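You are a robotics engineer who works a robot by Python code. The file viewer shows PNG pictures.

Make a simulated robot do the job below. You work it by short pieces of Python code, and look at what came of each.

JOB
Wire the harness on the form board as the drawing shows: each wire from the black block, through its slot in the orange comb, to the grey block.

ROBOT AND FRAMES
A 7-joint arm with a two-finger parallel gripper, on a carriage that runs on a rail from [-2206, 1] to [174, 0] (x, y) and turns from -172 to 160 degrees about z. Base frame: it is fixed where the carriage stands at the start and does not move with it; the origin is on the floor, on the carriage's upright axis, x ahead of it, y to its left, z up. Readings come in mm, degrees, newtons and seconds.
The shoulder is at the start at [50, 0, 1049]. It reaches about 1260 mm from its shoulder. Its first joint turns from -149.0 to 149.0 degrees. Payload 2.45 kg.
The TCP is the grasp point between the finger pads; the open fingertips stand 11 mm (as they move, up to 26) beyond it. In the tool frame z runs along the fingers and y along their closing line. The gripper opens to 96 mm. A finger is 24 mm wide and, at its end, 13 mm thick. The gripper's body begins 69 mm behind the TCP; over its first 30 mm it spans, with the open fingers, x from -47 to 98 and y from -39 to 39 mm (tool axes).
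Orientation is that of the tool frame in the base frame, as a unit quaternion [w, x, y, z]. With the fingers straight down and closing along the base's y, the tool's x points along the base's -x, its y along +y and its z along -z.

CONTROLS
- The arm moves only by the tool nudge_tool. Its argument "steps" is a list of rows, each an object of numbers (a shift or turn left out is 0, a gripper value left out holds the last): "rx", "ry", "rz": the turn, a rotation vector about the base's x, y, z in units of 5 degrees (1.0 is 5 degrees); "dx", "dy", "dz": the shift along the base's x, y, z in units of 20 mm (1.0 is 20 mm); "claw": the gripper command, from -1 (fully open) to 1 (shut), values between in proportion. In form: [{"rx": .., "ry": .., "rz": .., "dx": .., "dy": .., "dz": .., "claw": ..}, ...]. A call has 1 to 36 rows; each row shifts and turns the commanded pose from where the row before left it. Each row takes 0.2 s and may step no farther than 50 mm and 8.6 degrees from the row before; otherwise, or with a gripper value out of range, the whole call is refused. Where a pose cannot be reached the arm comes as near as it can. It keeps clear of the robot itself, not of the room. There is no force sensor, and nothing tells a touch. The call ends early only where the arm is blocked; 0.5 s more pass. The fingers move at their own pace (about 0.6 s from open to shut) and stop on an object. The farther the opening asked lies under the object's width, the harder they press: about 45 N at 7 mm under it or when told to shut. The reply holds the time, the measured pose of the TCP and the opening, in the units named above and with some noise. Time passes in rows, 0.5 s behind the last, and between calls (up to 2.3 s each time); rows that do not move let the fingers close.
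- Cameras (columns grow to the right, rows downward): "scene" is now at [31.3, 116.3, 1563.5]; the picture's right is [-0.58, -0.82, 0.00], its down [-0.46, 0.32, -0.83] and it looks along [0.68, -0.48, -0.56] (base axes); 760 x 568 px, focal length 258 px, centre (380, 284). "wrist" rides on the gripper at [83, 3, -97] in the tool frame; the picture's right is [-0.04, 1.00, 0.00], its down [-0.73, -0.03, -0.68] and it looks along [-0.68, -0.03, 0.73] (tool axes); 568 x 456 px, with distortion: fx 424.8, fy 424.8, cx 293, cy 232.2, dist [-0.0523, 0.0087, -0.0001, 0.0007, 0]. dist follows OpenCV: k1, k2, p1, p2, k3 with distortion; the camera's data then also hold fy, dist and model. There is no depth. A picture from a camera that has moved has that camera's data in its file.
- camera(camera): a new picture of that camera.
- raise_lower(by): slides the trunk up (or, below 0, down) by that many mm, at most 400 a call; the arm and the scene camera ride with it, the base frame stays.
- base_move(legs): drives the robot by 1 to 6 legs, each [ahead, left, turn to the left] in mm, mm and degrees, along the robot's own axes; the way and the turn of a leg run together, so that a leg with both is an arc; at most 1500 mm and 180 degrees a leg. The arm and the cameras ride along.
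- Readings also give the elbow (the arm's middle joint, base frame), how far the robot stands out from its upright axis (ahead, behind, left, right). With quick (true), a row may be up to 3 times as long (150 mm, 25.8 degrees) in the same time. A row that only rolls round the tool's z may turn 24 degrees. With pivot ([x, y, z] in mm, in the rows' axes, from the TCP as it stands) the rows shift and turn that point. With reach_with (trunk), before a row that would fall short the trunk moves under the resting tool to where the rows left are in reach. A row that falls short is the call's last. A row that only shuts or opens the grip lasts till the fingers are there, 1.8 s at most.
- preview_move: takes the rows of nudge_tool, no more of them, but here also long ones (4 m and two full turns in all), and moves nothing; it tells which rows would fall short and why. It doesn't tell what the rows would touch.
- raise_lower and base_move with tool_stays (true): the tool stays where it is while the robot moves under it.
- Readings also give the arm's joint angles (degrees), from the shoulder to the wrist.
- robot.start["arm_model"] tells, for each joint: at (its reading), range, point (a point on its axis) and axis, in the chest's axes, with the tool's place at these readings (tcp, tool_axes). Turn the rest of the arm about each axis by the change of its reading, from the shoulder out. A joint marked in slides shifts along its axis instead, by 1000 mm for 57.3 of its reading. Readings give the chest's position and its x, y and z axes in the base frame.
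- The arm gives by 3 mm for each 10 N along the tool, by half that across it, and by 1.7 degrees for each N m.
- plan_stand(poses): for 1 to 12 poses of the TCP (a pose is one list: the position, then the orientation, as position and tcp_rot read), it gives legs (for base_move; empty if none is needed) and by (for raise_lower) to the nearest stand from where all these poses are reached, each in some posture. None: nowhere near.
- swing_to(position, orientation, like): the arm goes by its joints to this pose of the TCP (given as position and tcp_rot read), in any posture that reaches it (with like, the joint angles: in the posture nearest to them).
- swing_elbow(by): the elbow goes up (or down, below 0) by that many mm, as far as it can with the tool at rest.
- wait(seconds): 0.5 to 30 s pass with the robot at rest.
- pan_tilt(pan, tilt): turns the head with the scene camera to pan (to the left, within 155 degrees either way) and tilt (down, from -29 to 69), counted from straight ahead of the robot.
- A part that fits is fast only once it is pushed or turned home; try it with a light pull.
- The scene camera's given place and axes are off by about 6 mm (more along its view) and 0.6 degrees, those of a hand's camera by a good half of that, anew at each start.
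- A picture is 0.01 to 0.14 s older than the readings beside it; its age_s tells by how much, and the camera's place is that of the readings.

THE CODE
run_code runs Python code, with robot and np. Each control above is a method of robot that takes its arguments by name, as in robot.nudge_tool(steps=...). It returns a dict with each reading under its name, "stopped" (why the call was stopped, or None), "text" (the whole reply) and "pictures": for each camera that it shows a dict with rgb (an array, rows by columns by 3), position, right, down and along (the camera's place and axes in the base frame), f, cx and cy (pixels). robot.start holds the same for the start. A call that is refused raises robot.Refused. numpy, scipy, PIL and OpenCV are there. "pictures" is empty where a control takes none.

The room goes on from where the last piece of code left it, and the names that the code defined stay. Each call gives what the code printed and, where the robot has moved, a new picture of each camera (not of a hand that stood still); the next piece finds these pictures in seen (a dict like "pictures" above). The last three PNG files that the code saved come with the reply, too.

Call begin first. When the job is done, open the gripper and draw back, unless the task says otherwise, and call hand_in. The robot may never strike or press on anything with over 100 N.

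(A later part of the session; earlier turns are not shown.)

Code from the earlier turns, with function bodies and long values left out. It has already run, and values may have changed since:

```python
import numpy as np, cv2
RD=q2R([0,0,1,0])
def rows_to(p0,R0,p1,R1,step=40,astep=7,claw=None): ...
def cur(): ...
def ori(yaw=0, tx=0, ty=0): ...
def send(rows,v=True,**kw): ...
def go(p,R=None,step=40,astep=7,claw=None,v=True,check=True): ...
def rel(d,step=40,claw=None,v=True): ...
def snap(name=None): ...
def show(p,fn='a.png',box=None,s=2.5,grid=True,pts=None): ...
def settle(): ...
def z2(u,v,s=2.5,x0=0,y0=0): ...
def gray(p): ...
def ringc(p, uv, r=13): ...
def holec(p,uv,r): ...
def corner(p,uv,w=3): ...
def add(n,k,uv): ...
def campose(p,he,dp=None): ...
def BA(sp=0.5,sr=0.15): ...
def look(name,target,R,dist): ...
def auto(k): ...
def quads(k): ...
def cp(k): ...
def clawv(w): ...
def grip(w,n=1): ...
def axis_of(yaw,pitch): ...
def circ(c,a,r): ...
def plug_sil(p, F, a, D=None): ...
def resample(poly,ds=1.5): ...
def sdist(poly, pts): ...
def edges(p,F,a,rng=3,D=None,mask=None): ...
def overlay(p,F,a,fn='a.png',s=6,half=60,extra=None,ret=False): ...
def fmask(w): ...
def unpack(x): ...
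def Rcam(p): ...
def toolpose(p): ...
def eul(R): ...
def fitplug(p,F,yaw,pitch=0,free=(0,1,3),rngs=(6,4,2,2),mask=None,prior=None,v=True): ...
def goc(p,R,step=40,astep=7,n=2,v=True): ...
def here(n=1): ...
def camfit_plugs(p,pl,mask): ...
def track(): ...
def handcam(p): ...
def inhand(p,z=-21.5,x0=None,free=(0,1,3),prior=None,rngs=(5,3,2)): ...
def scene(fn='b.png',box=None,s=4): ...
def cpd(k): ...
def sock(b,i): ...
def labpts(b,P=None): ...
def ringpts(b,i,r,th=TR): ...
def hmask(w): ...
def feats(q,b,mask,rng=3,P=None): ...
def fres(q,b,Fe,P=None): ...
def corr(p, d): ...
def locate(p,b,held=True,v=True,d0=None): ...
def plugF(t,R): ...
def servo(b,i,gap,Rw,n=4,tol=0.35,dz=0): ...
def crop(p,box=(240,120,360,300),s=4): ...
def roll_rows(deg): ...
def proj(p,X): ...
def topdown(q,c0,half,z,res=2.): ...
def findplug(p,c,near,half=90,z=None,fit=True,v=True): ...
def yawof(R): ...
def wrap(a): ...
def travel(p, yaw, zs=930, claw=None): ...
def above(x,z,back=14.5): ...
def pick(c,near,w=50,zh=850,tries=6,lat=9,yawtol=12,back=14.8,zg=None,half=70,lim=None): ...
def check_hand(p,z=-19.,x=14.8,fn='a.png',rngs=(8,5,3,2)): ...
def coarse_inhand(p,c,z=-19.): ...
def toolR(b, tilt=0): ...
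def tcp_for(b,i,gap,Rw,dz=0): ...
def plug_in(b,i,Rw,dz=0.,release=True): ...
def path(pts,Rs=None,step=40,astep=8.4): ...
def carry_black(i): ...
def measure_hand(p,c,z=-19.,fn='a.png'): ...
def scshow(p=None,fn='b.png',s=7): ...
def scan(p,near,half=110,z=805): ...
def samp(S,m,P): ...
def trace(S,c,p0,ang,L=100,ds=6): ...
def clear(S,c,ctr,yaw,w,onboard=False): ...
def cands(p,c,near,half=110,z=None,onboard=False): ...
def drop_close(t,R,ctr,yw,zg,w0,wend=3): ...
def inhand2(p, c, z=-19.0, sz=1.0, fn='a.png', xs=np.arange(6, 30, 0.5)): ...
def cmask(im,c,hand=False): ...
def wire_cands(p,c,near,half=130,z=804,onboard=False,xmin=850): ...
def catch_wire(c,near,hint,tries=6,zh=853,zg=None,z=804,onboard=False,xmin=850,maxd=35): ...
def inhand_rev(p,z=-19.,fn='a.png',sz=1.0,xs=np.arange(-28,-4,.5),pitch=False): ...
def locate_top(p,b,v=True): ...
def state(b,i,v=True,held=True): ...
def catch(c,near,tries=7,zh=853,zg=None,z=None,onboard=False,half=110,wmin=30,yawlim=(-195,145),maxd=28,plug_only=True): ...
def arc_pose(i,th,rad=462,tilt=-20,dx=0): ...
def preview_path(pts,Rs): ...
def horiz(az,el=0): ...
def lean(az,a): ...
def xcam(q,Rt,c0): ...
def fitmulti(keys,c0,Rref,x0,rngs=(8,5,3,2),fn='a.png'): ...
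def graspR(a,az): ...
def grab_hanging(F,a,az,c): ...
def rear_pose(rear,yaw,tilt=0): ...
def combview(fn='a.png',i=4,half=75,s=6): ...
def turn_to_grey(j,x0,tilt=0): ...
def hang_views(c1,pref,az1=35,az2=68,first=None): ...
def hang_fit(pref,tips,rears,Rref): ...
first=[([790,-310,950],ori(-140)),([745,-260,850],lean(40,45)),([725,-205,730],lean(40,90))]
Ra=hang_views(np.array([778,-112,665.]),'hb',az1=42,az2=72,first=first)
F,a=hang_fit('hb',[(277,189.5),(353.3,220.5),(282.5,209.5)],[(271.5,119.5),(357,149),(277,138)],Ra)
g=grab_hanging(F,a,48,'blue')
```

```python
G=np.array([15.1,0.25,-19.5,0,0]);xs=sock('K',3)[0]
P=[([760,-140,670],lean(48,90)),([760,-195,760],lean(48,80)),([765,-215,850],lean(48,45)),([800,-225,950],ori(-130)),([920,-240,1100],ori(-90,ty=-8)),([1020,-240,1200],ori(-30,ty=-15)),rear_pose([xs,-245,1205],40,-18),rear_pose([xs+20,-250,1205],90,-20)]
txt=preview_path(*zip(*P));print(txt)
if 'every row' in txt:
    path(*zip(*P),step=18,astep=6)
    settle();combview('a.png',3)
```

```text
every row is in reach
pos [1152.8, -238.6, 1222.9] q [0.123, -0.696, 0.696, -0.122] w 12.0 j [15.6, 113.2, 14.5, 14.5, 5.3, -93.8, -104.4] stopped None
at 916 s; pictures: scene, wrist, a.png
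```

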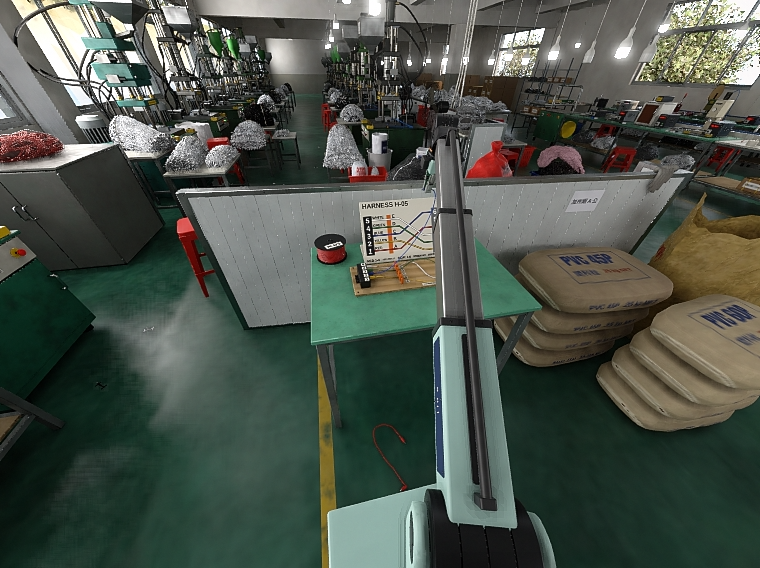

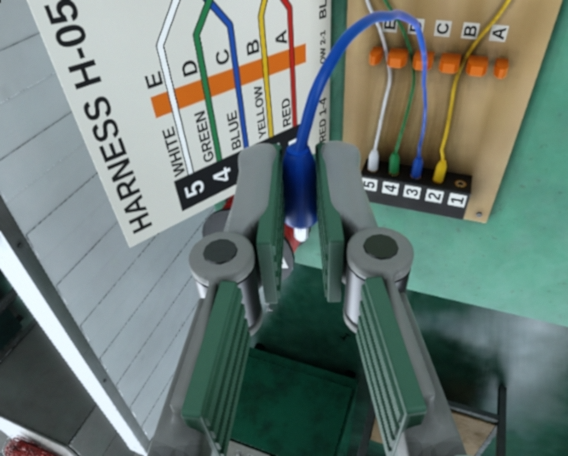

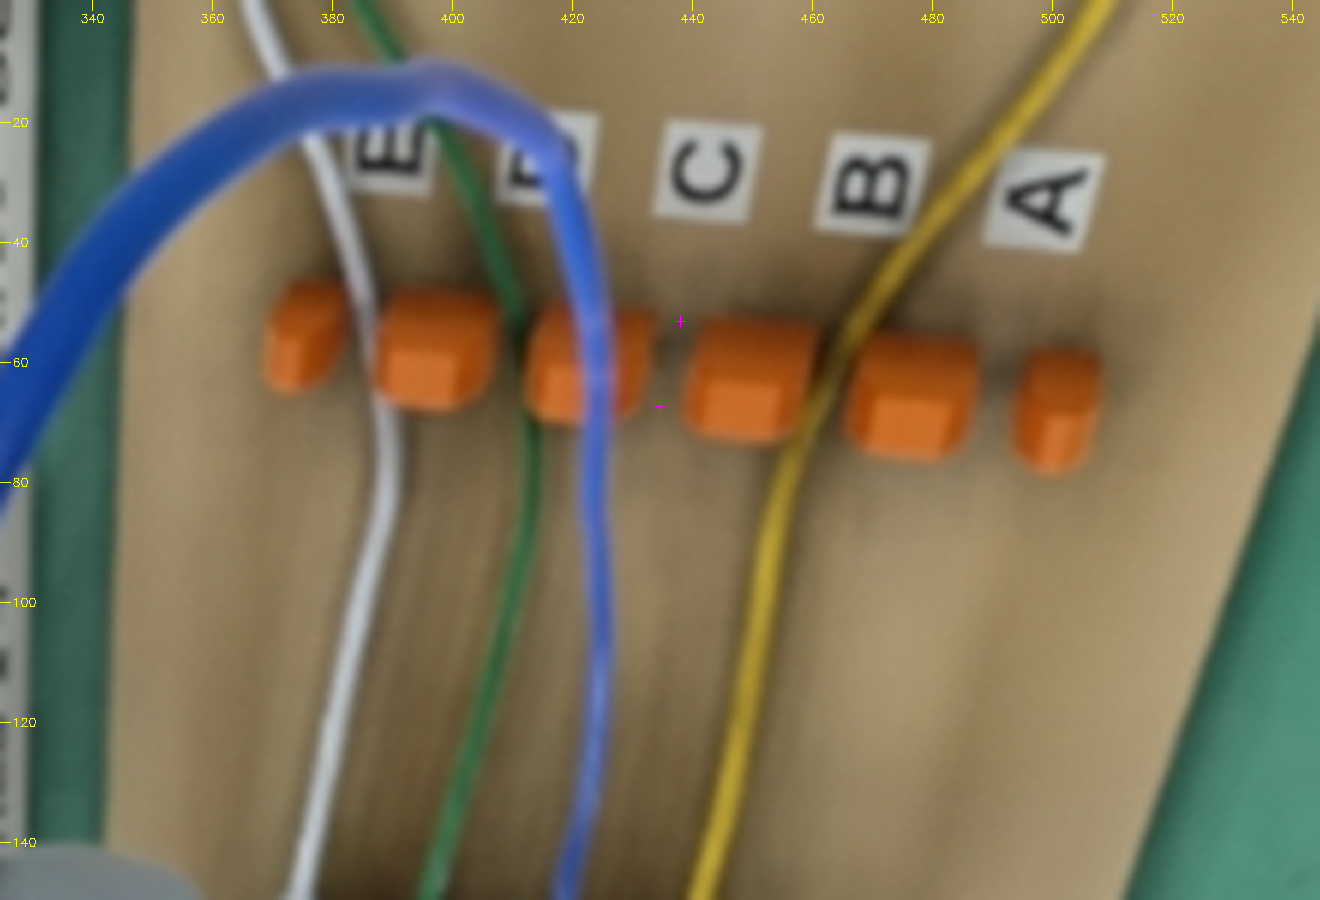

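```python
P=[rear_pose([xs-5,-255,1203],90,-20),rear_pose([xs-5,-310,1160],90,-22)]
txt=preview_path(*zip(*P));print(txt)
if 'every row' in txt:
    path(*zip(*P),step=10,astep=4)
    settle();combview('a.png',3);scshow(robot.camera(camera='scene')['pictures']['scene'],'b.png')
```

```text
every row is in reach
pos [1125.7, -298.8, 1177.3] q [-0.134, 0.695, -0.693, 0.137] w 11.6 j [19.9, 110.8, 13.6, 13.6, 7.2, -89.7, -108.7] stopped None
at 924 s; pictures: scene, wrist, a.png, b.png
```

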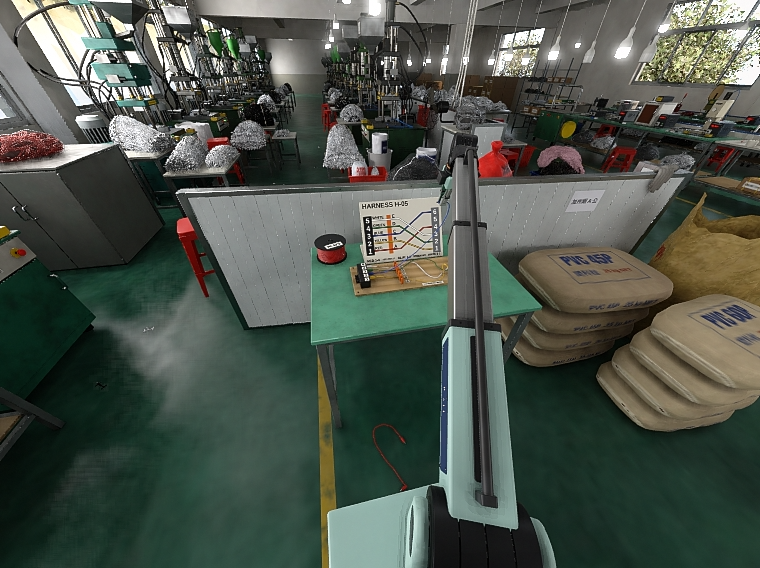

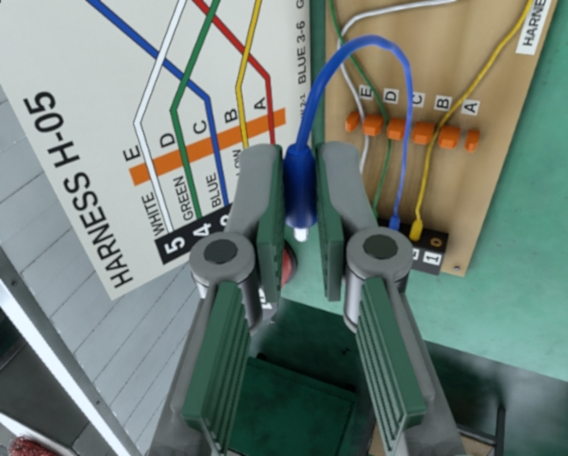

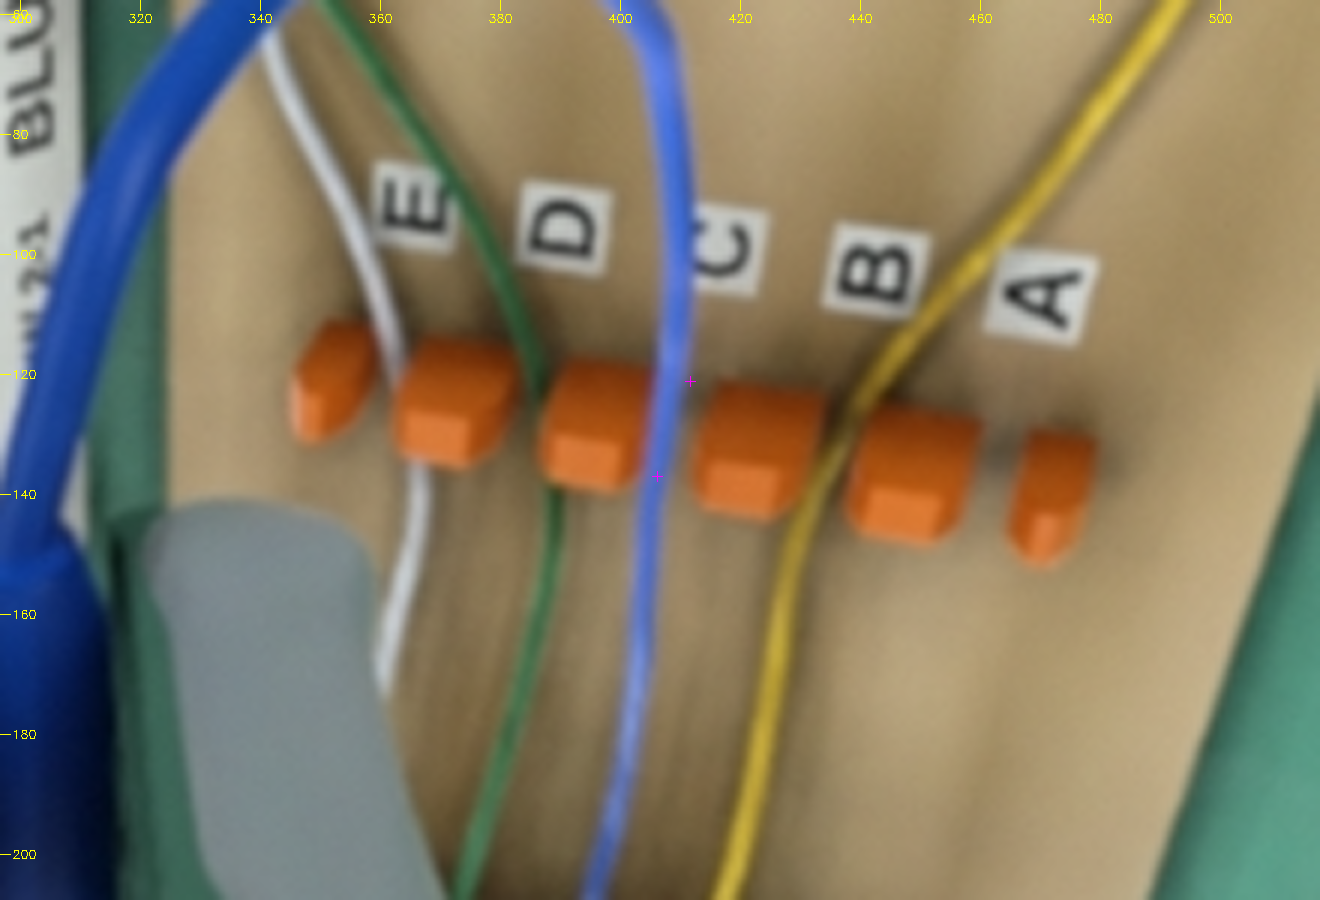

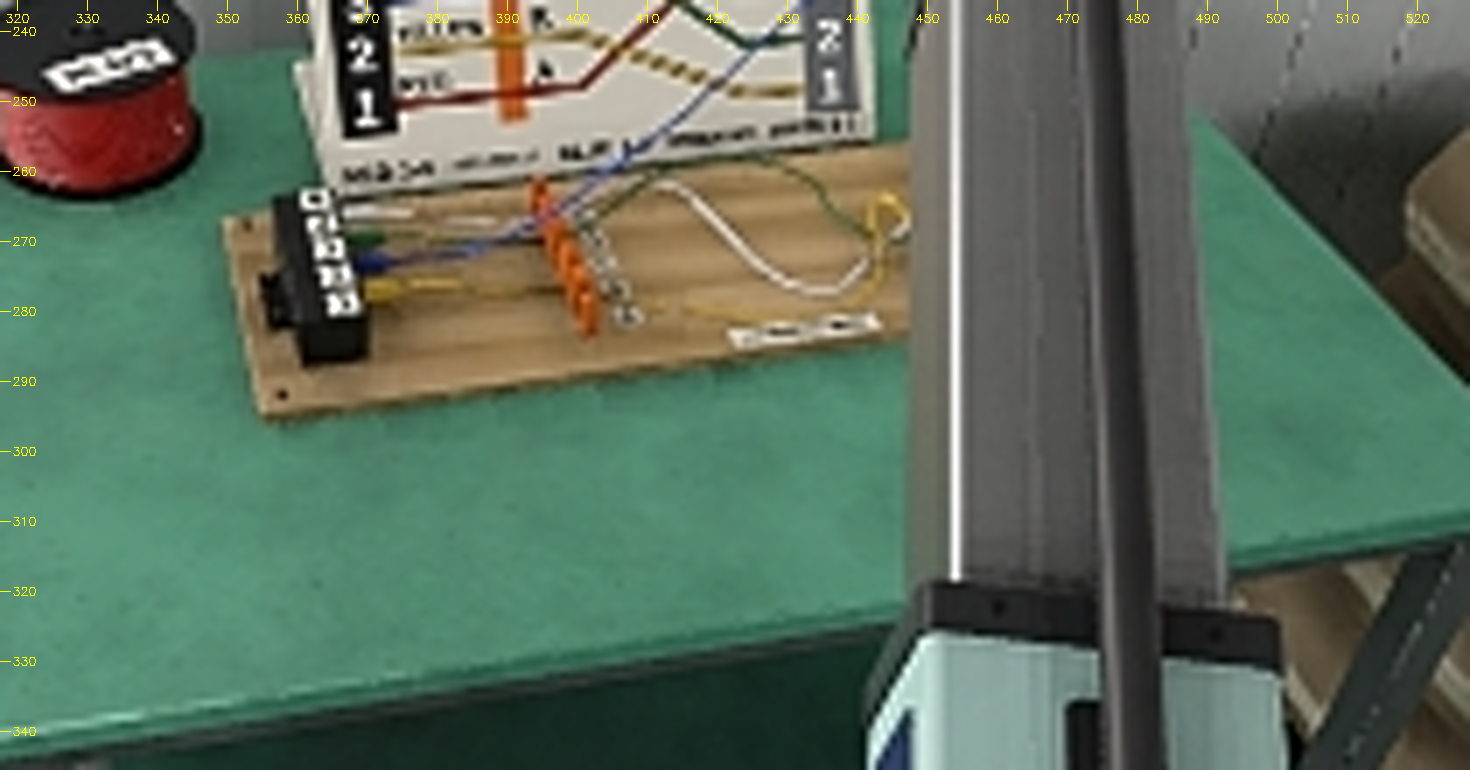

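```python
P=[rear_pose([xs-4,-345,1112],90,-24)]
txt=preview_path(*zip(*P));print(txt)
if 'every row' in txt:
    path(*zip(*P),step=8,astep=4)
    settle();combview('a.png',3);scshow(robot.camera(camera='scene')['pictures']['scene'],'b.png')
```

```text
every row is in reach
pos [1126.8, -332.2, 1132.1] q [-0.145, 0.692, -0.692, 0.147] w 11.6 j [22.1, 107.8, 13.4, 13.4, 8.7, -85.6, -111.1] stopped None
at 931 s; pictures: scene, wrist, a.png, b.png
```

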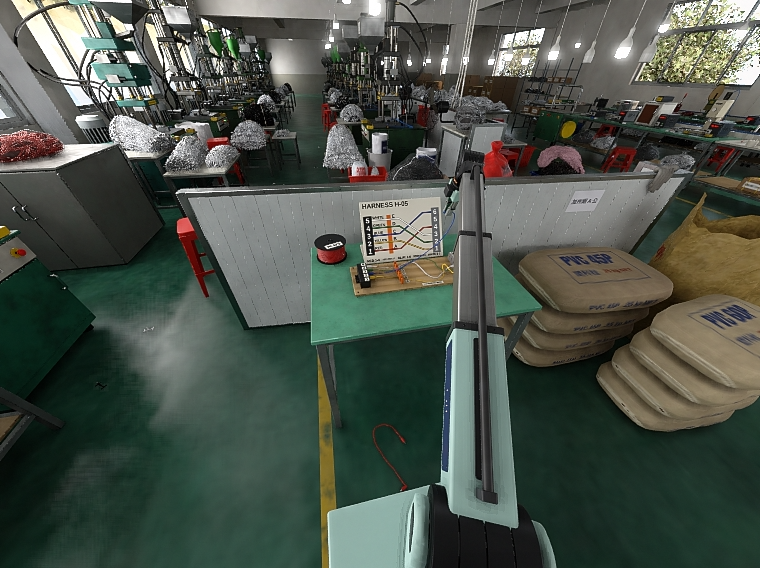

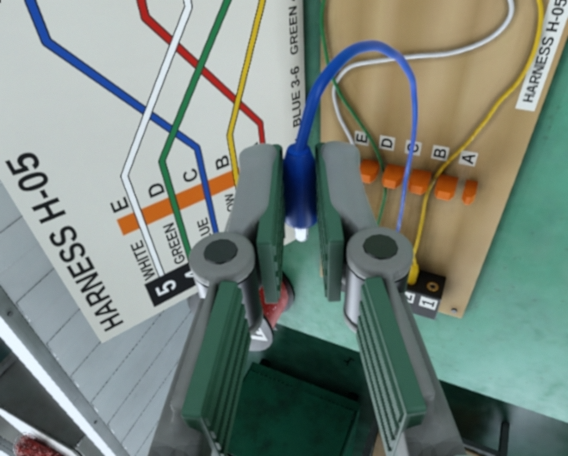

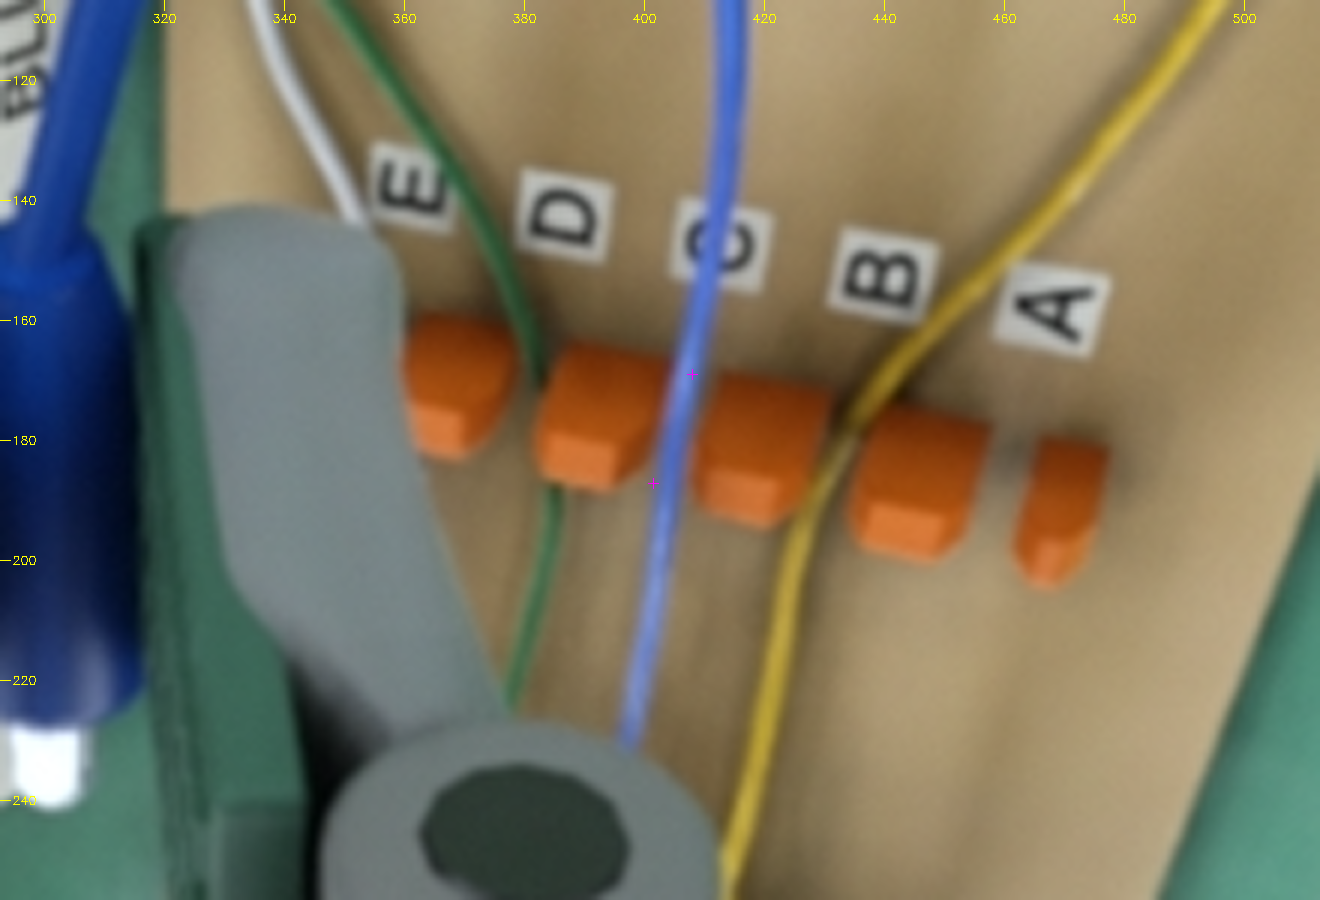

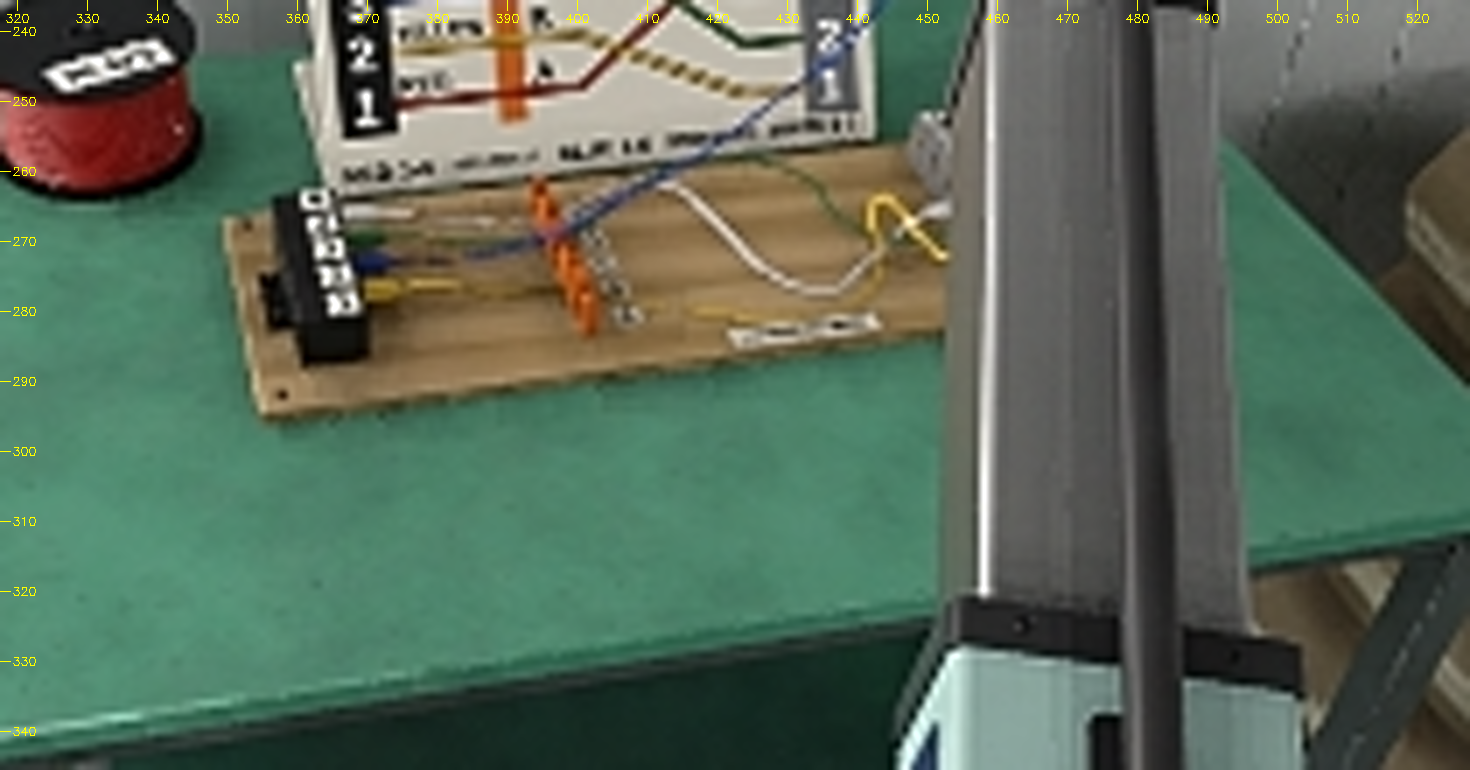

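```python
P=[rear_pose([xs+2,-352,1078],90,-24),rear_pose([xs+6,-358,1040],90,-24)]
txt=preview_path(*zip(*P));print(txt)
if 'every row' in txt:
    path(*zip(*P),step=7,astep=4)
    settle();combview('a.png',3);scshow(robot.camera(camera='scene')['pictures']['scene'],'b.png')
```

```text
every row is in reach
pos [1136.0, -346.0, 1056.8] q [0.151, -0.691, 0.691, -0.148] w 11.6 j [22.8, 103.1, 13.2, 13.2, 9.6, -80.7, -112.5] stopped None
at 940 s; pictures: scene, wrist, a.png, b.png
```

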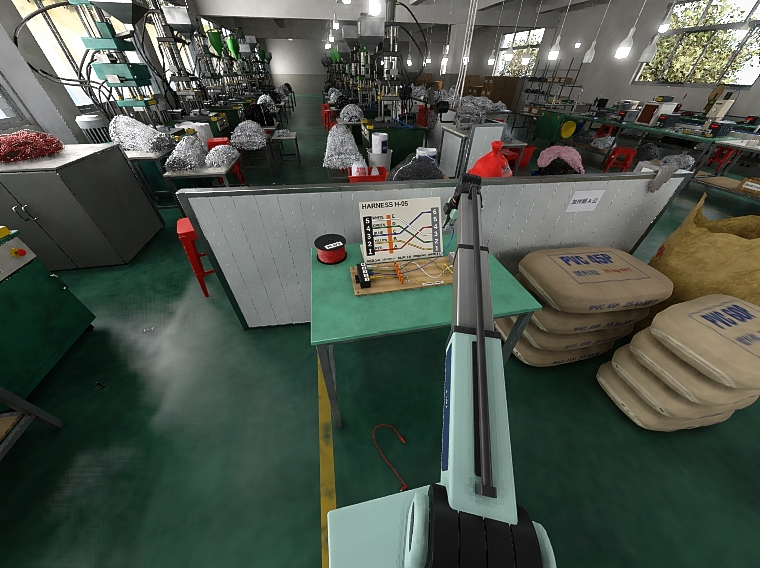

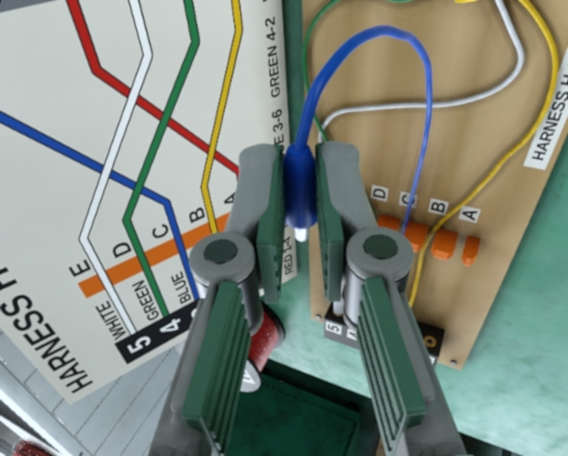

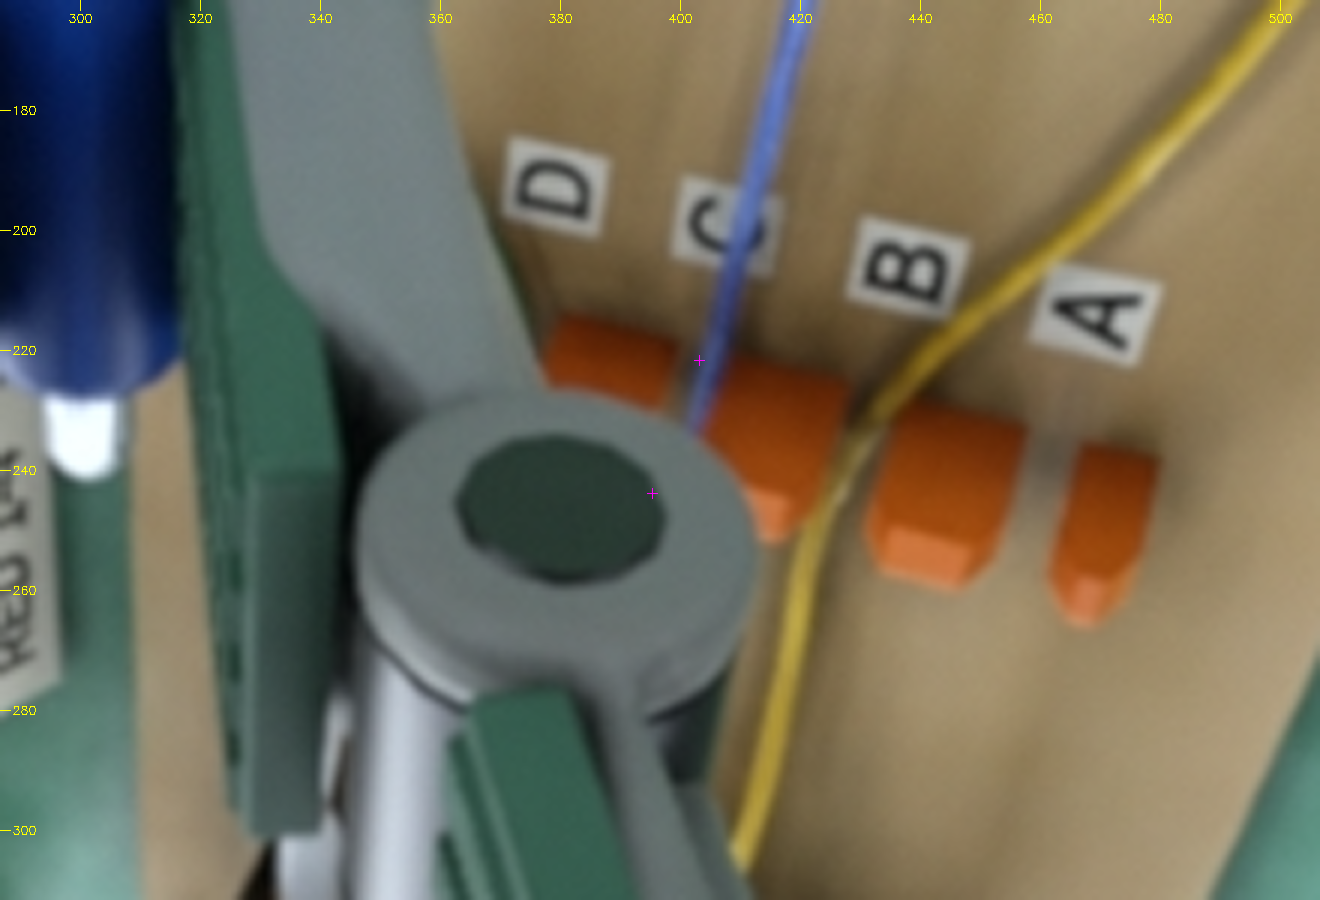

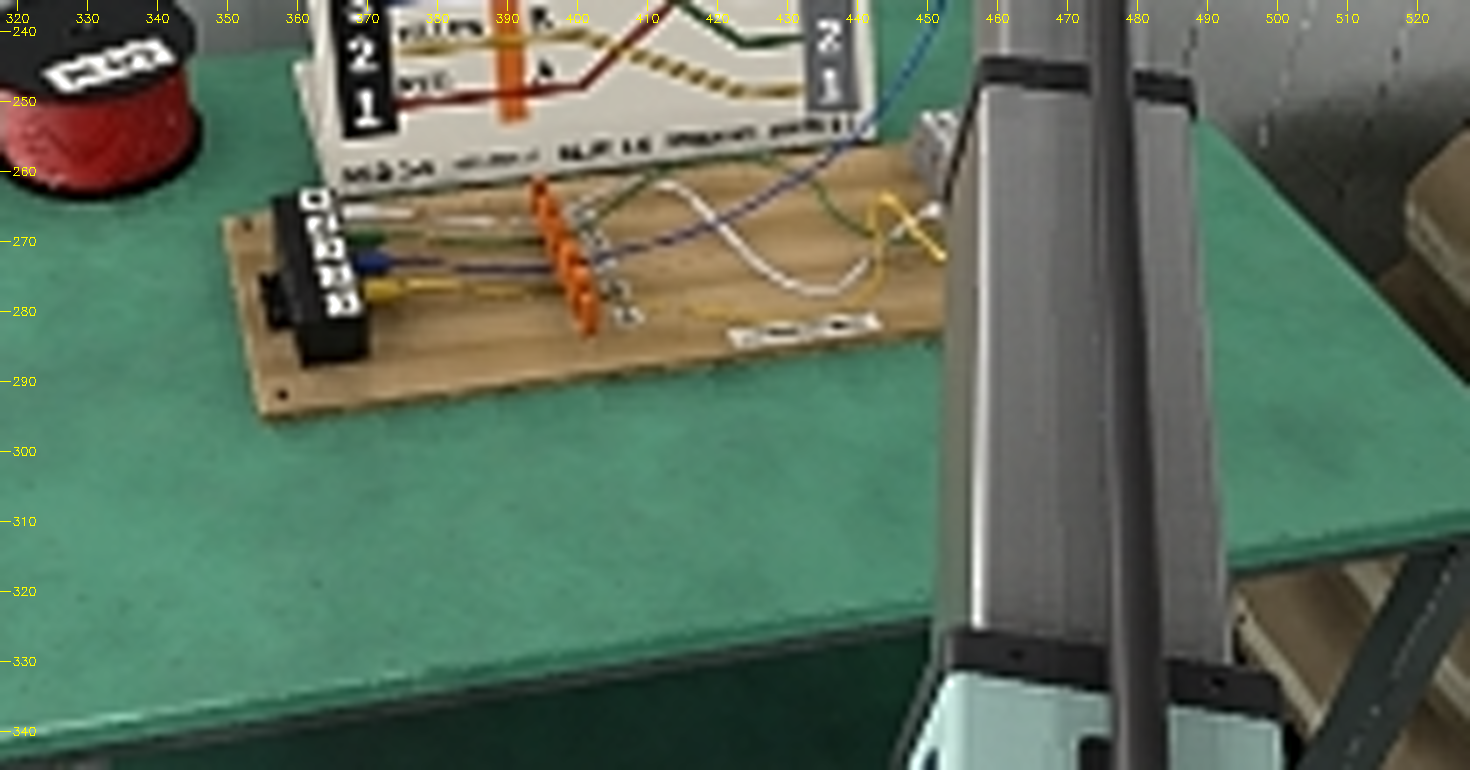

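```python
P=[rear_pose([xs+15,-365,965],90,-22)]
txt=preview_path(*zip(*P));print(txt)
if 'every row' in txt:
    path(*zip(*P),step=9,astep=4)
    scshow(robot.camera(camera='scene')['pictures']['scene'],'b.png')
for tl in(-4,-6,-8,-10,-12):
    Rw=toolR('G',tl);print(tl,preview_path([tcp_for('G',6,24,Rw,2),tcp_for('G',6,-8,Rw,0)+[3,0,0],tcp_for('G',6,-8,Rw,0)+[3,0,20]],[Rw]*3)[:150])
```

```text
every row is in reach
pos [1147.6, -353.8, 982.9] q [-0.133, 0.695, -0.694, 0.134] w 11.6 j [22.7, 98.6, 13.4, 13.4, 8.3, -78.4, -113.0] stopped None
-4 would fall short: row 1, 2, 3 (row 1: joint 7 at its end (1 is at the shoulder); short by 96.0 mm and 122.0 degrees; no clear posture reaches the last
-6 would fall short: row 1, 2, 3 (row 1: joint 7 at its end (1 is at the shoulder); short by 95.0 mm and 122.0 degrees; no clear posture reaches the last
-8 would fall short: row 1, 2, 3 (row 1: joint 7 at its end (1 is at the shoulder); short by 95.0 mm and 122.0 degrees; another posture of the arm reache
-10 would fall short: row 1, 2, 3 (row 1: joint 7 at its end (1 is at the shoulder); short by 95.0 mm and 122.0 degrees; another posture of the arm reache
-12 would fall short: row 1, 2, 3 (row 1: joint 7 at its end (1 is at the shoulder); short by 95.0 mm and 122.0 degrees; another posture of the arm reache
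at 948 s; pictures: scene, wrist, b.png
```

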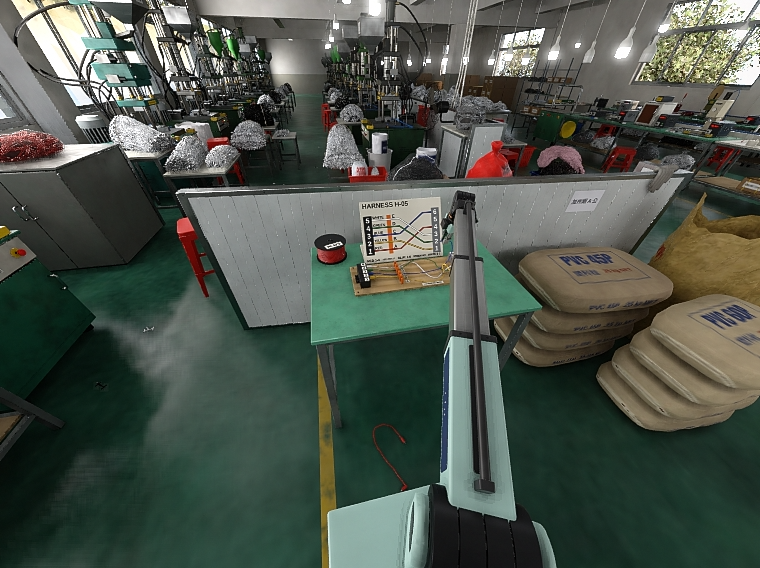

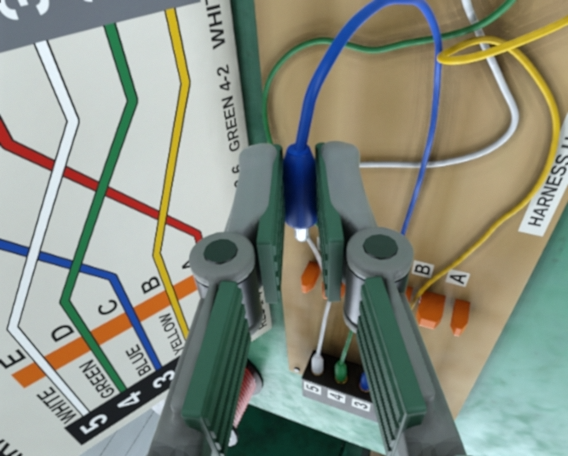

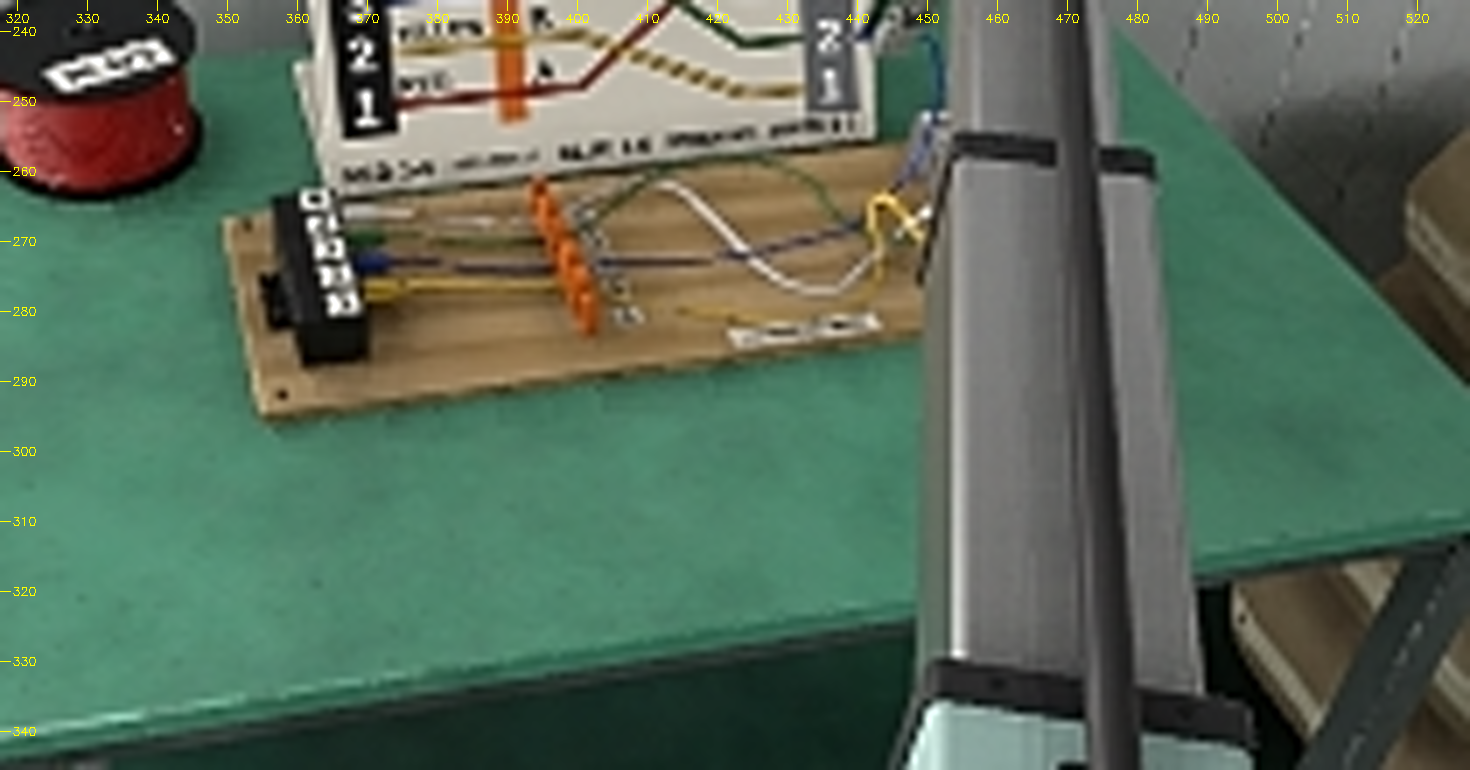

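```python
Rw=toolR('G',-10);tg=tcp_for('G',6,24,Rw,2);print(tg)
P=[rear_pose([1155,-372,955],45,-18),rear_pose([1170,-395,945],0,-12),rear_pose([1195,-425,935],-50,-13),rear_pose([1209,-420,920],-90,-13),([tg[0],tg[1]+3,895],Rw),(tg,Rw)]
txt=preview_path(*zip(*P));print(txt)
if 'every row' in txt:
    path(*zip(*P),step=14,astep=6)
    p=snap('bg');show(p,'c.png',s=2);g=inhand2(p,'blue',-19.5,xs=np.arange(10,20,.5),fn='a.png');state('G',6)
    scshow(robot.camera(camera='scene')['pictures']['scene'],'b.png')
```

```text
[1205.7 -385.3  858.6]
every row is in reach
pos [1204.0, -384.3, 861.2] q [0.062, 0.704, 0.704, 0.061] w 11.6 j [22.1, 91.6, 16.1, 16.1, 3.6, -82.3, 67.8] stopped None
coarse 15.0 0.25
plug [15.1, 0.27, -19.64, 0.44, 0.0] n 58 13 rms 1.62
F-sock [-1.79, 24.76, 3.16] axis [-0.002, -1.0, 0.003] nf 4 10 d [1.  0.3 0.2] w 11.6
at 964 s; pictures: scene, wrist, c.png, a.png, b.png
```

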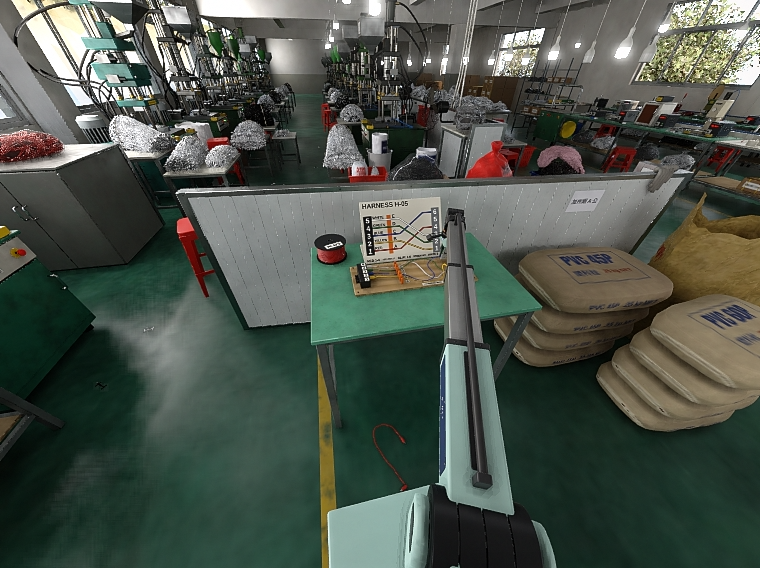

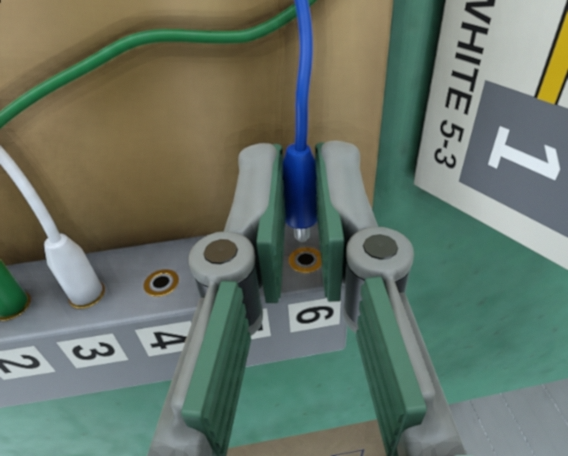

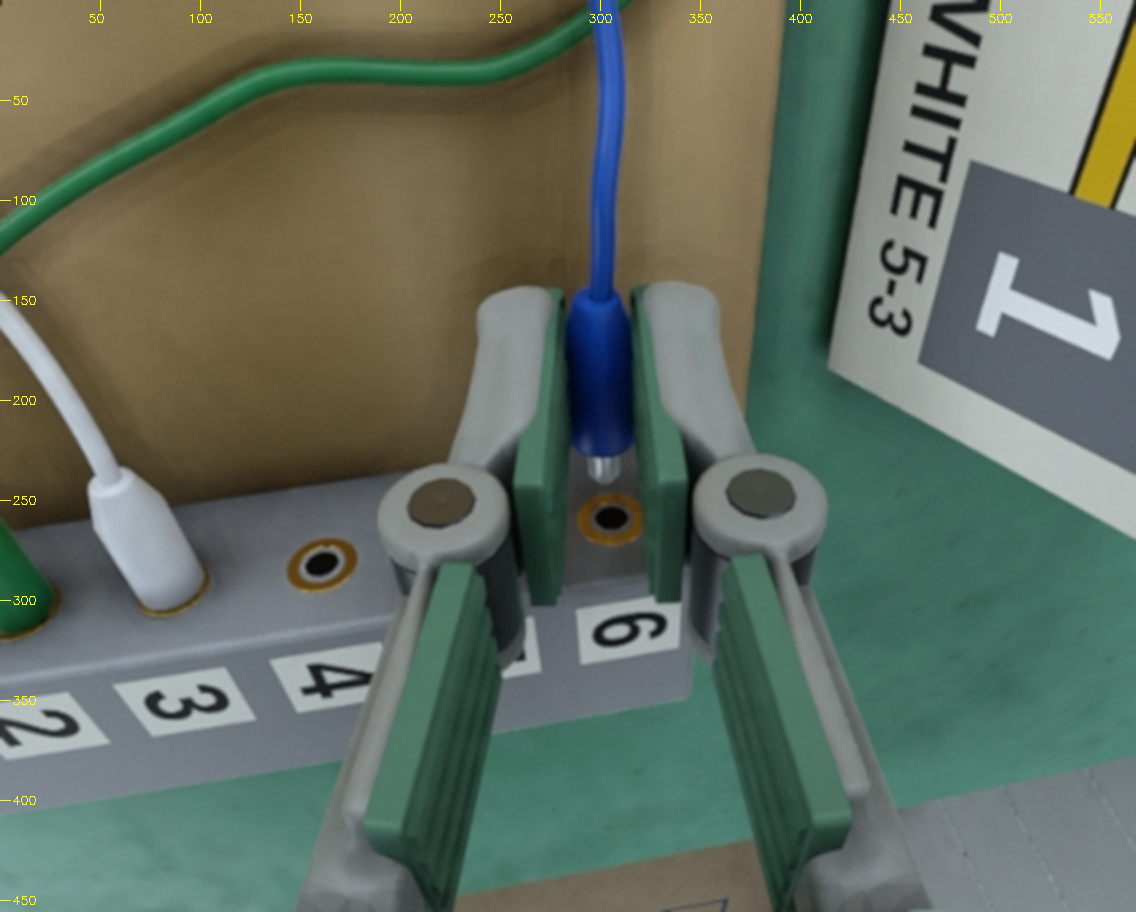

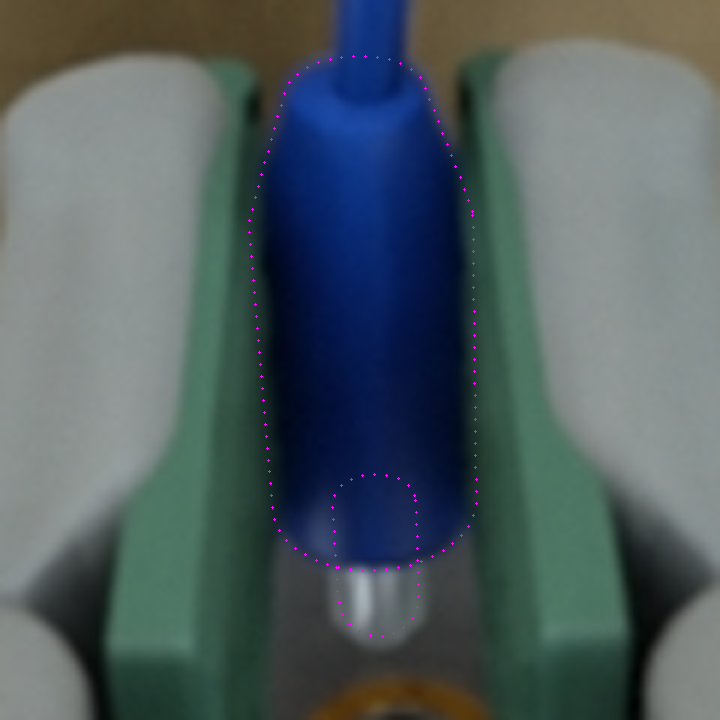

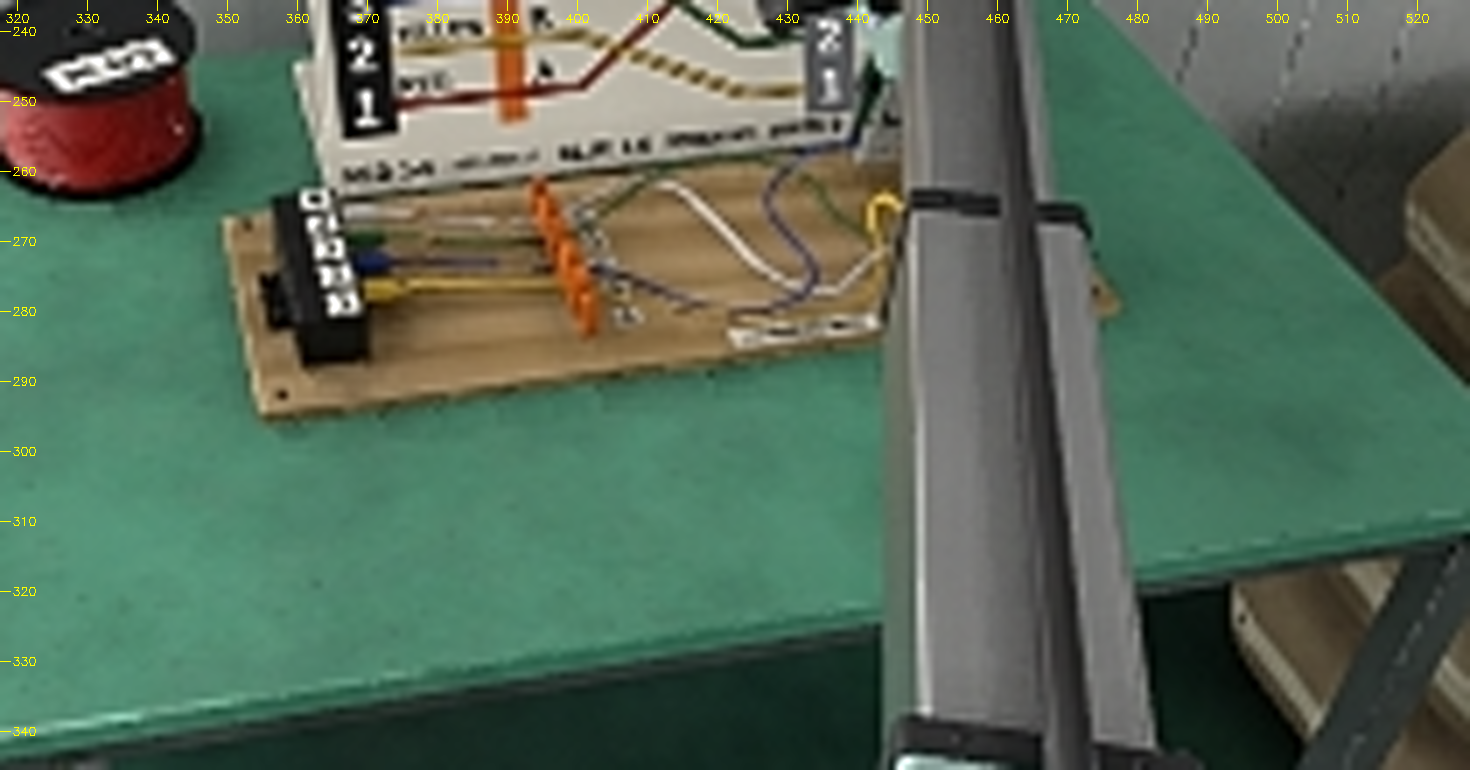

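```python
ok=plug_in('G',6,Rw,dz=-.3,release=False)
if ok:
    send([dict(dy=-1.8/20),dict(dy=0.),dict(claw=clawv(24))]+rows_to([0,0,0],RD,[-4,0,20],RD,8)+rows_to([0,0,0],RD,[-15,20,40],RD,25),v=False)
    p=snap('seat');show(p,'a.png',s=2)
```

```text
F-sock [-1.81, 24.72, 3.11] axis [-0.002, -1.0, 0.003] nf 4 10 d [1.  0.3 0.1] w 11.6
F-sock [1.26, 13.33, -0.53] axis [-0.004, -1.0, 0.002] nf 3 9 d [1.3 1.4 0.2] w 11.6
F-sock [-2.05, 12.93, -0.67] axis [-0.004, -1.0, 0.003] nf 4 10 d [ 0.5  0.4 -0.6] w 11.6
F-sock [1.07, 12.64, 0.66] axis [-0.003, -1.0, 0.002] nf 3 10 d [1.4 0.6 0.5] w 11.6
F-sock [0.16, 12.82, -0.39] axis [-0.003, -1.0, 0.002] nf 3 9 d [ 0.9  2.2 -0.2] w 11.6
F-sock [0.24, 6.84, -1.17] axis [-0.001, -1.0, -0.002] nf 3 9 d [0.1 2.  0.2] w 11.6
F-sock [0.07, -0.47, -1.63] axis [0.002, -1.0, -0.005] nf 3 8 d [ 0.8  0.7 -0.6] w 11.6
F-sock [0.08, -0.35, -1.53] axis [0.0, -1.0, 0.005] nf 3 8 d [1.  1.1 0.3] w 11.6
seated 979.2
at 984 s; pictures: scene, wrist, b.png, a.png
```

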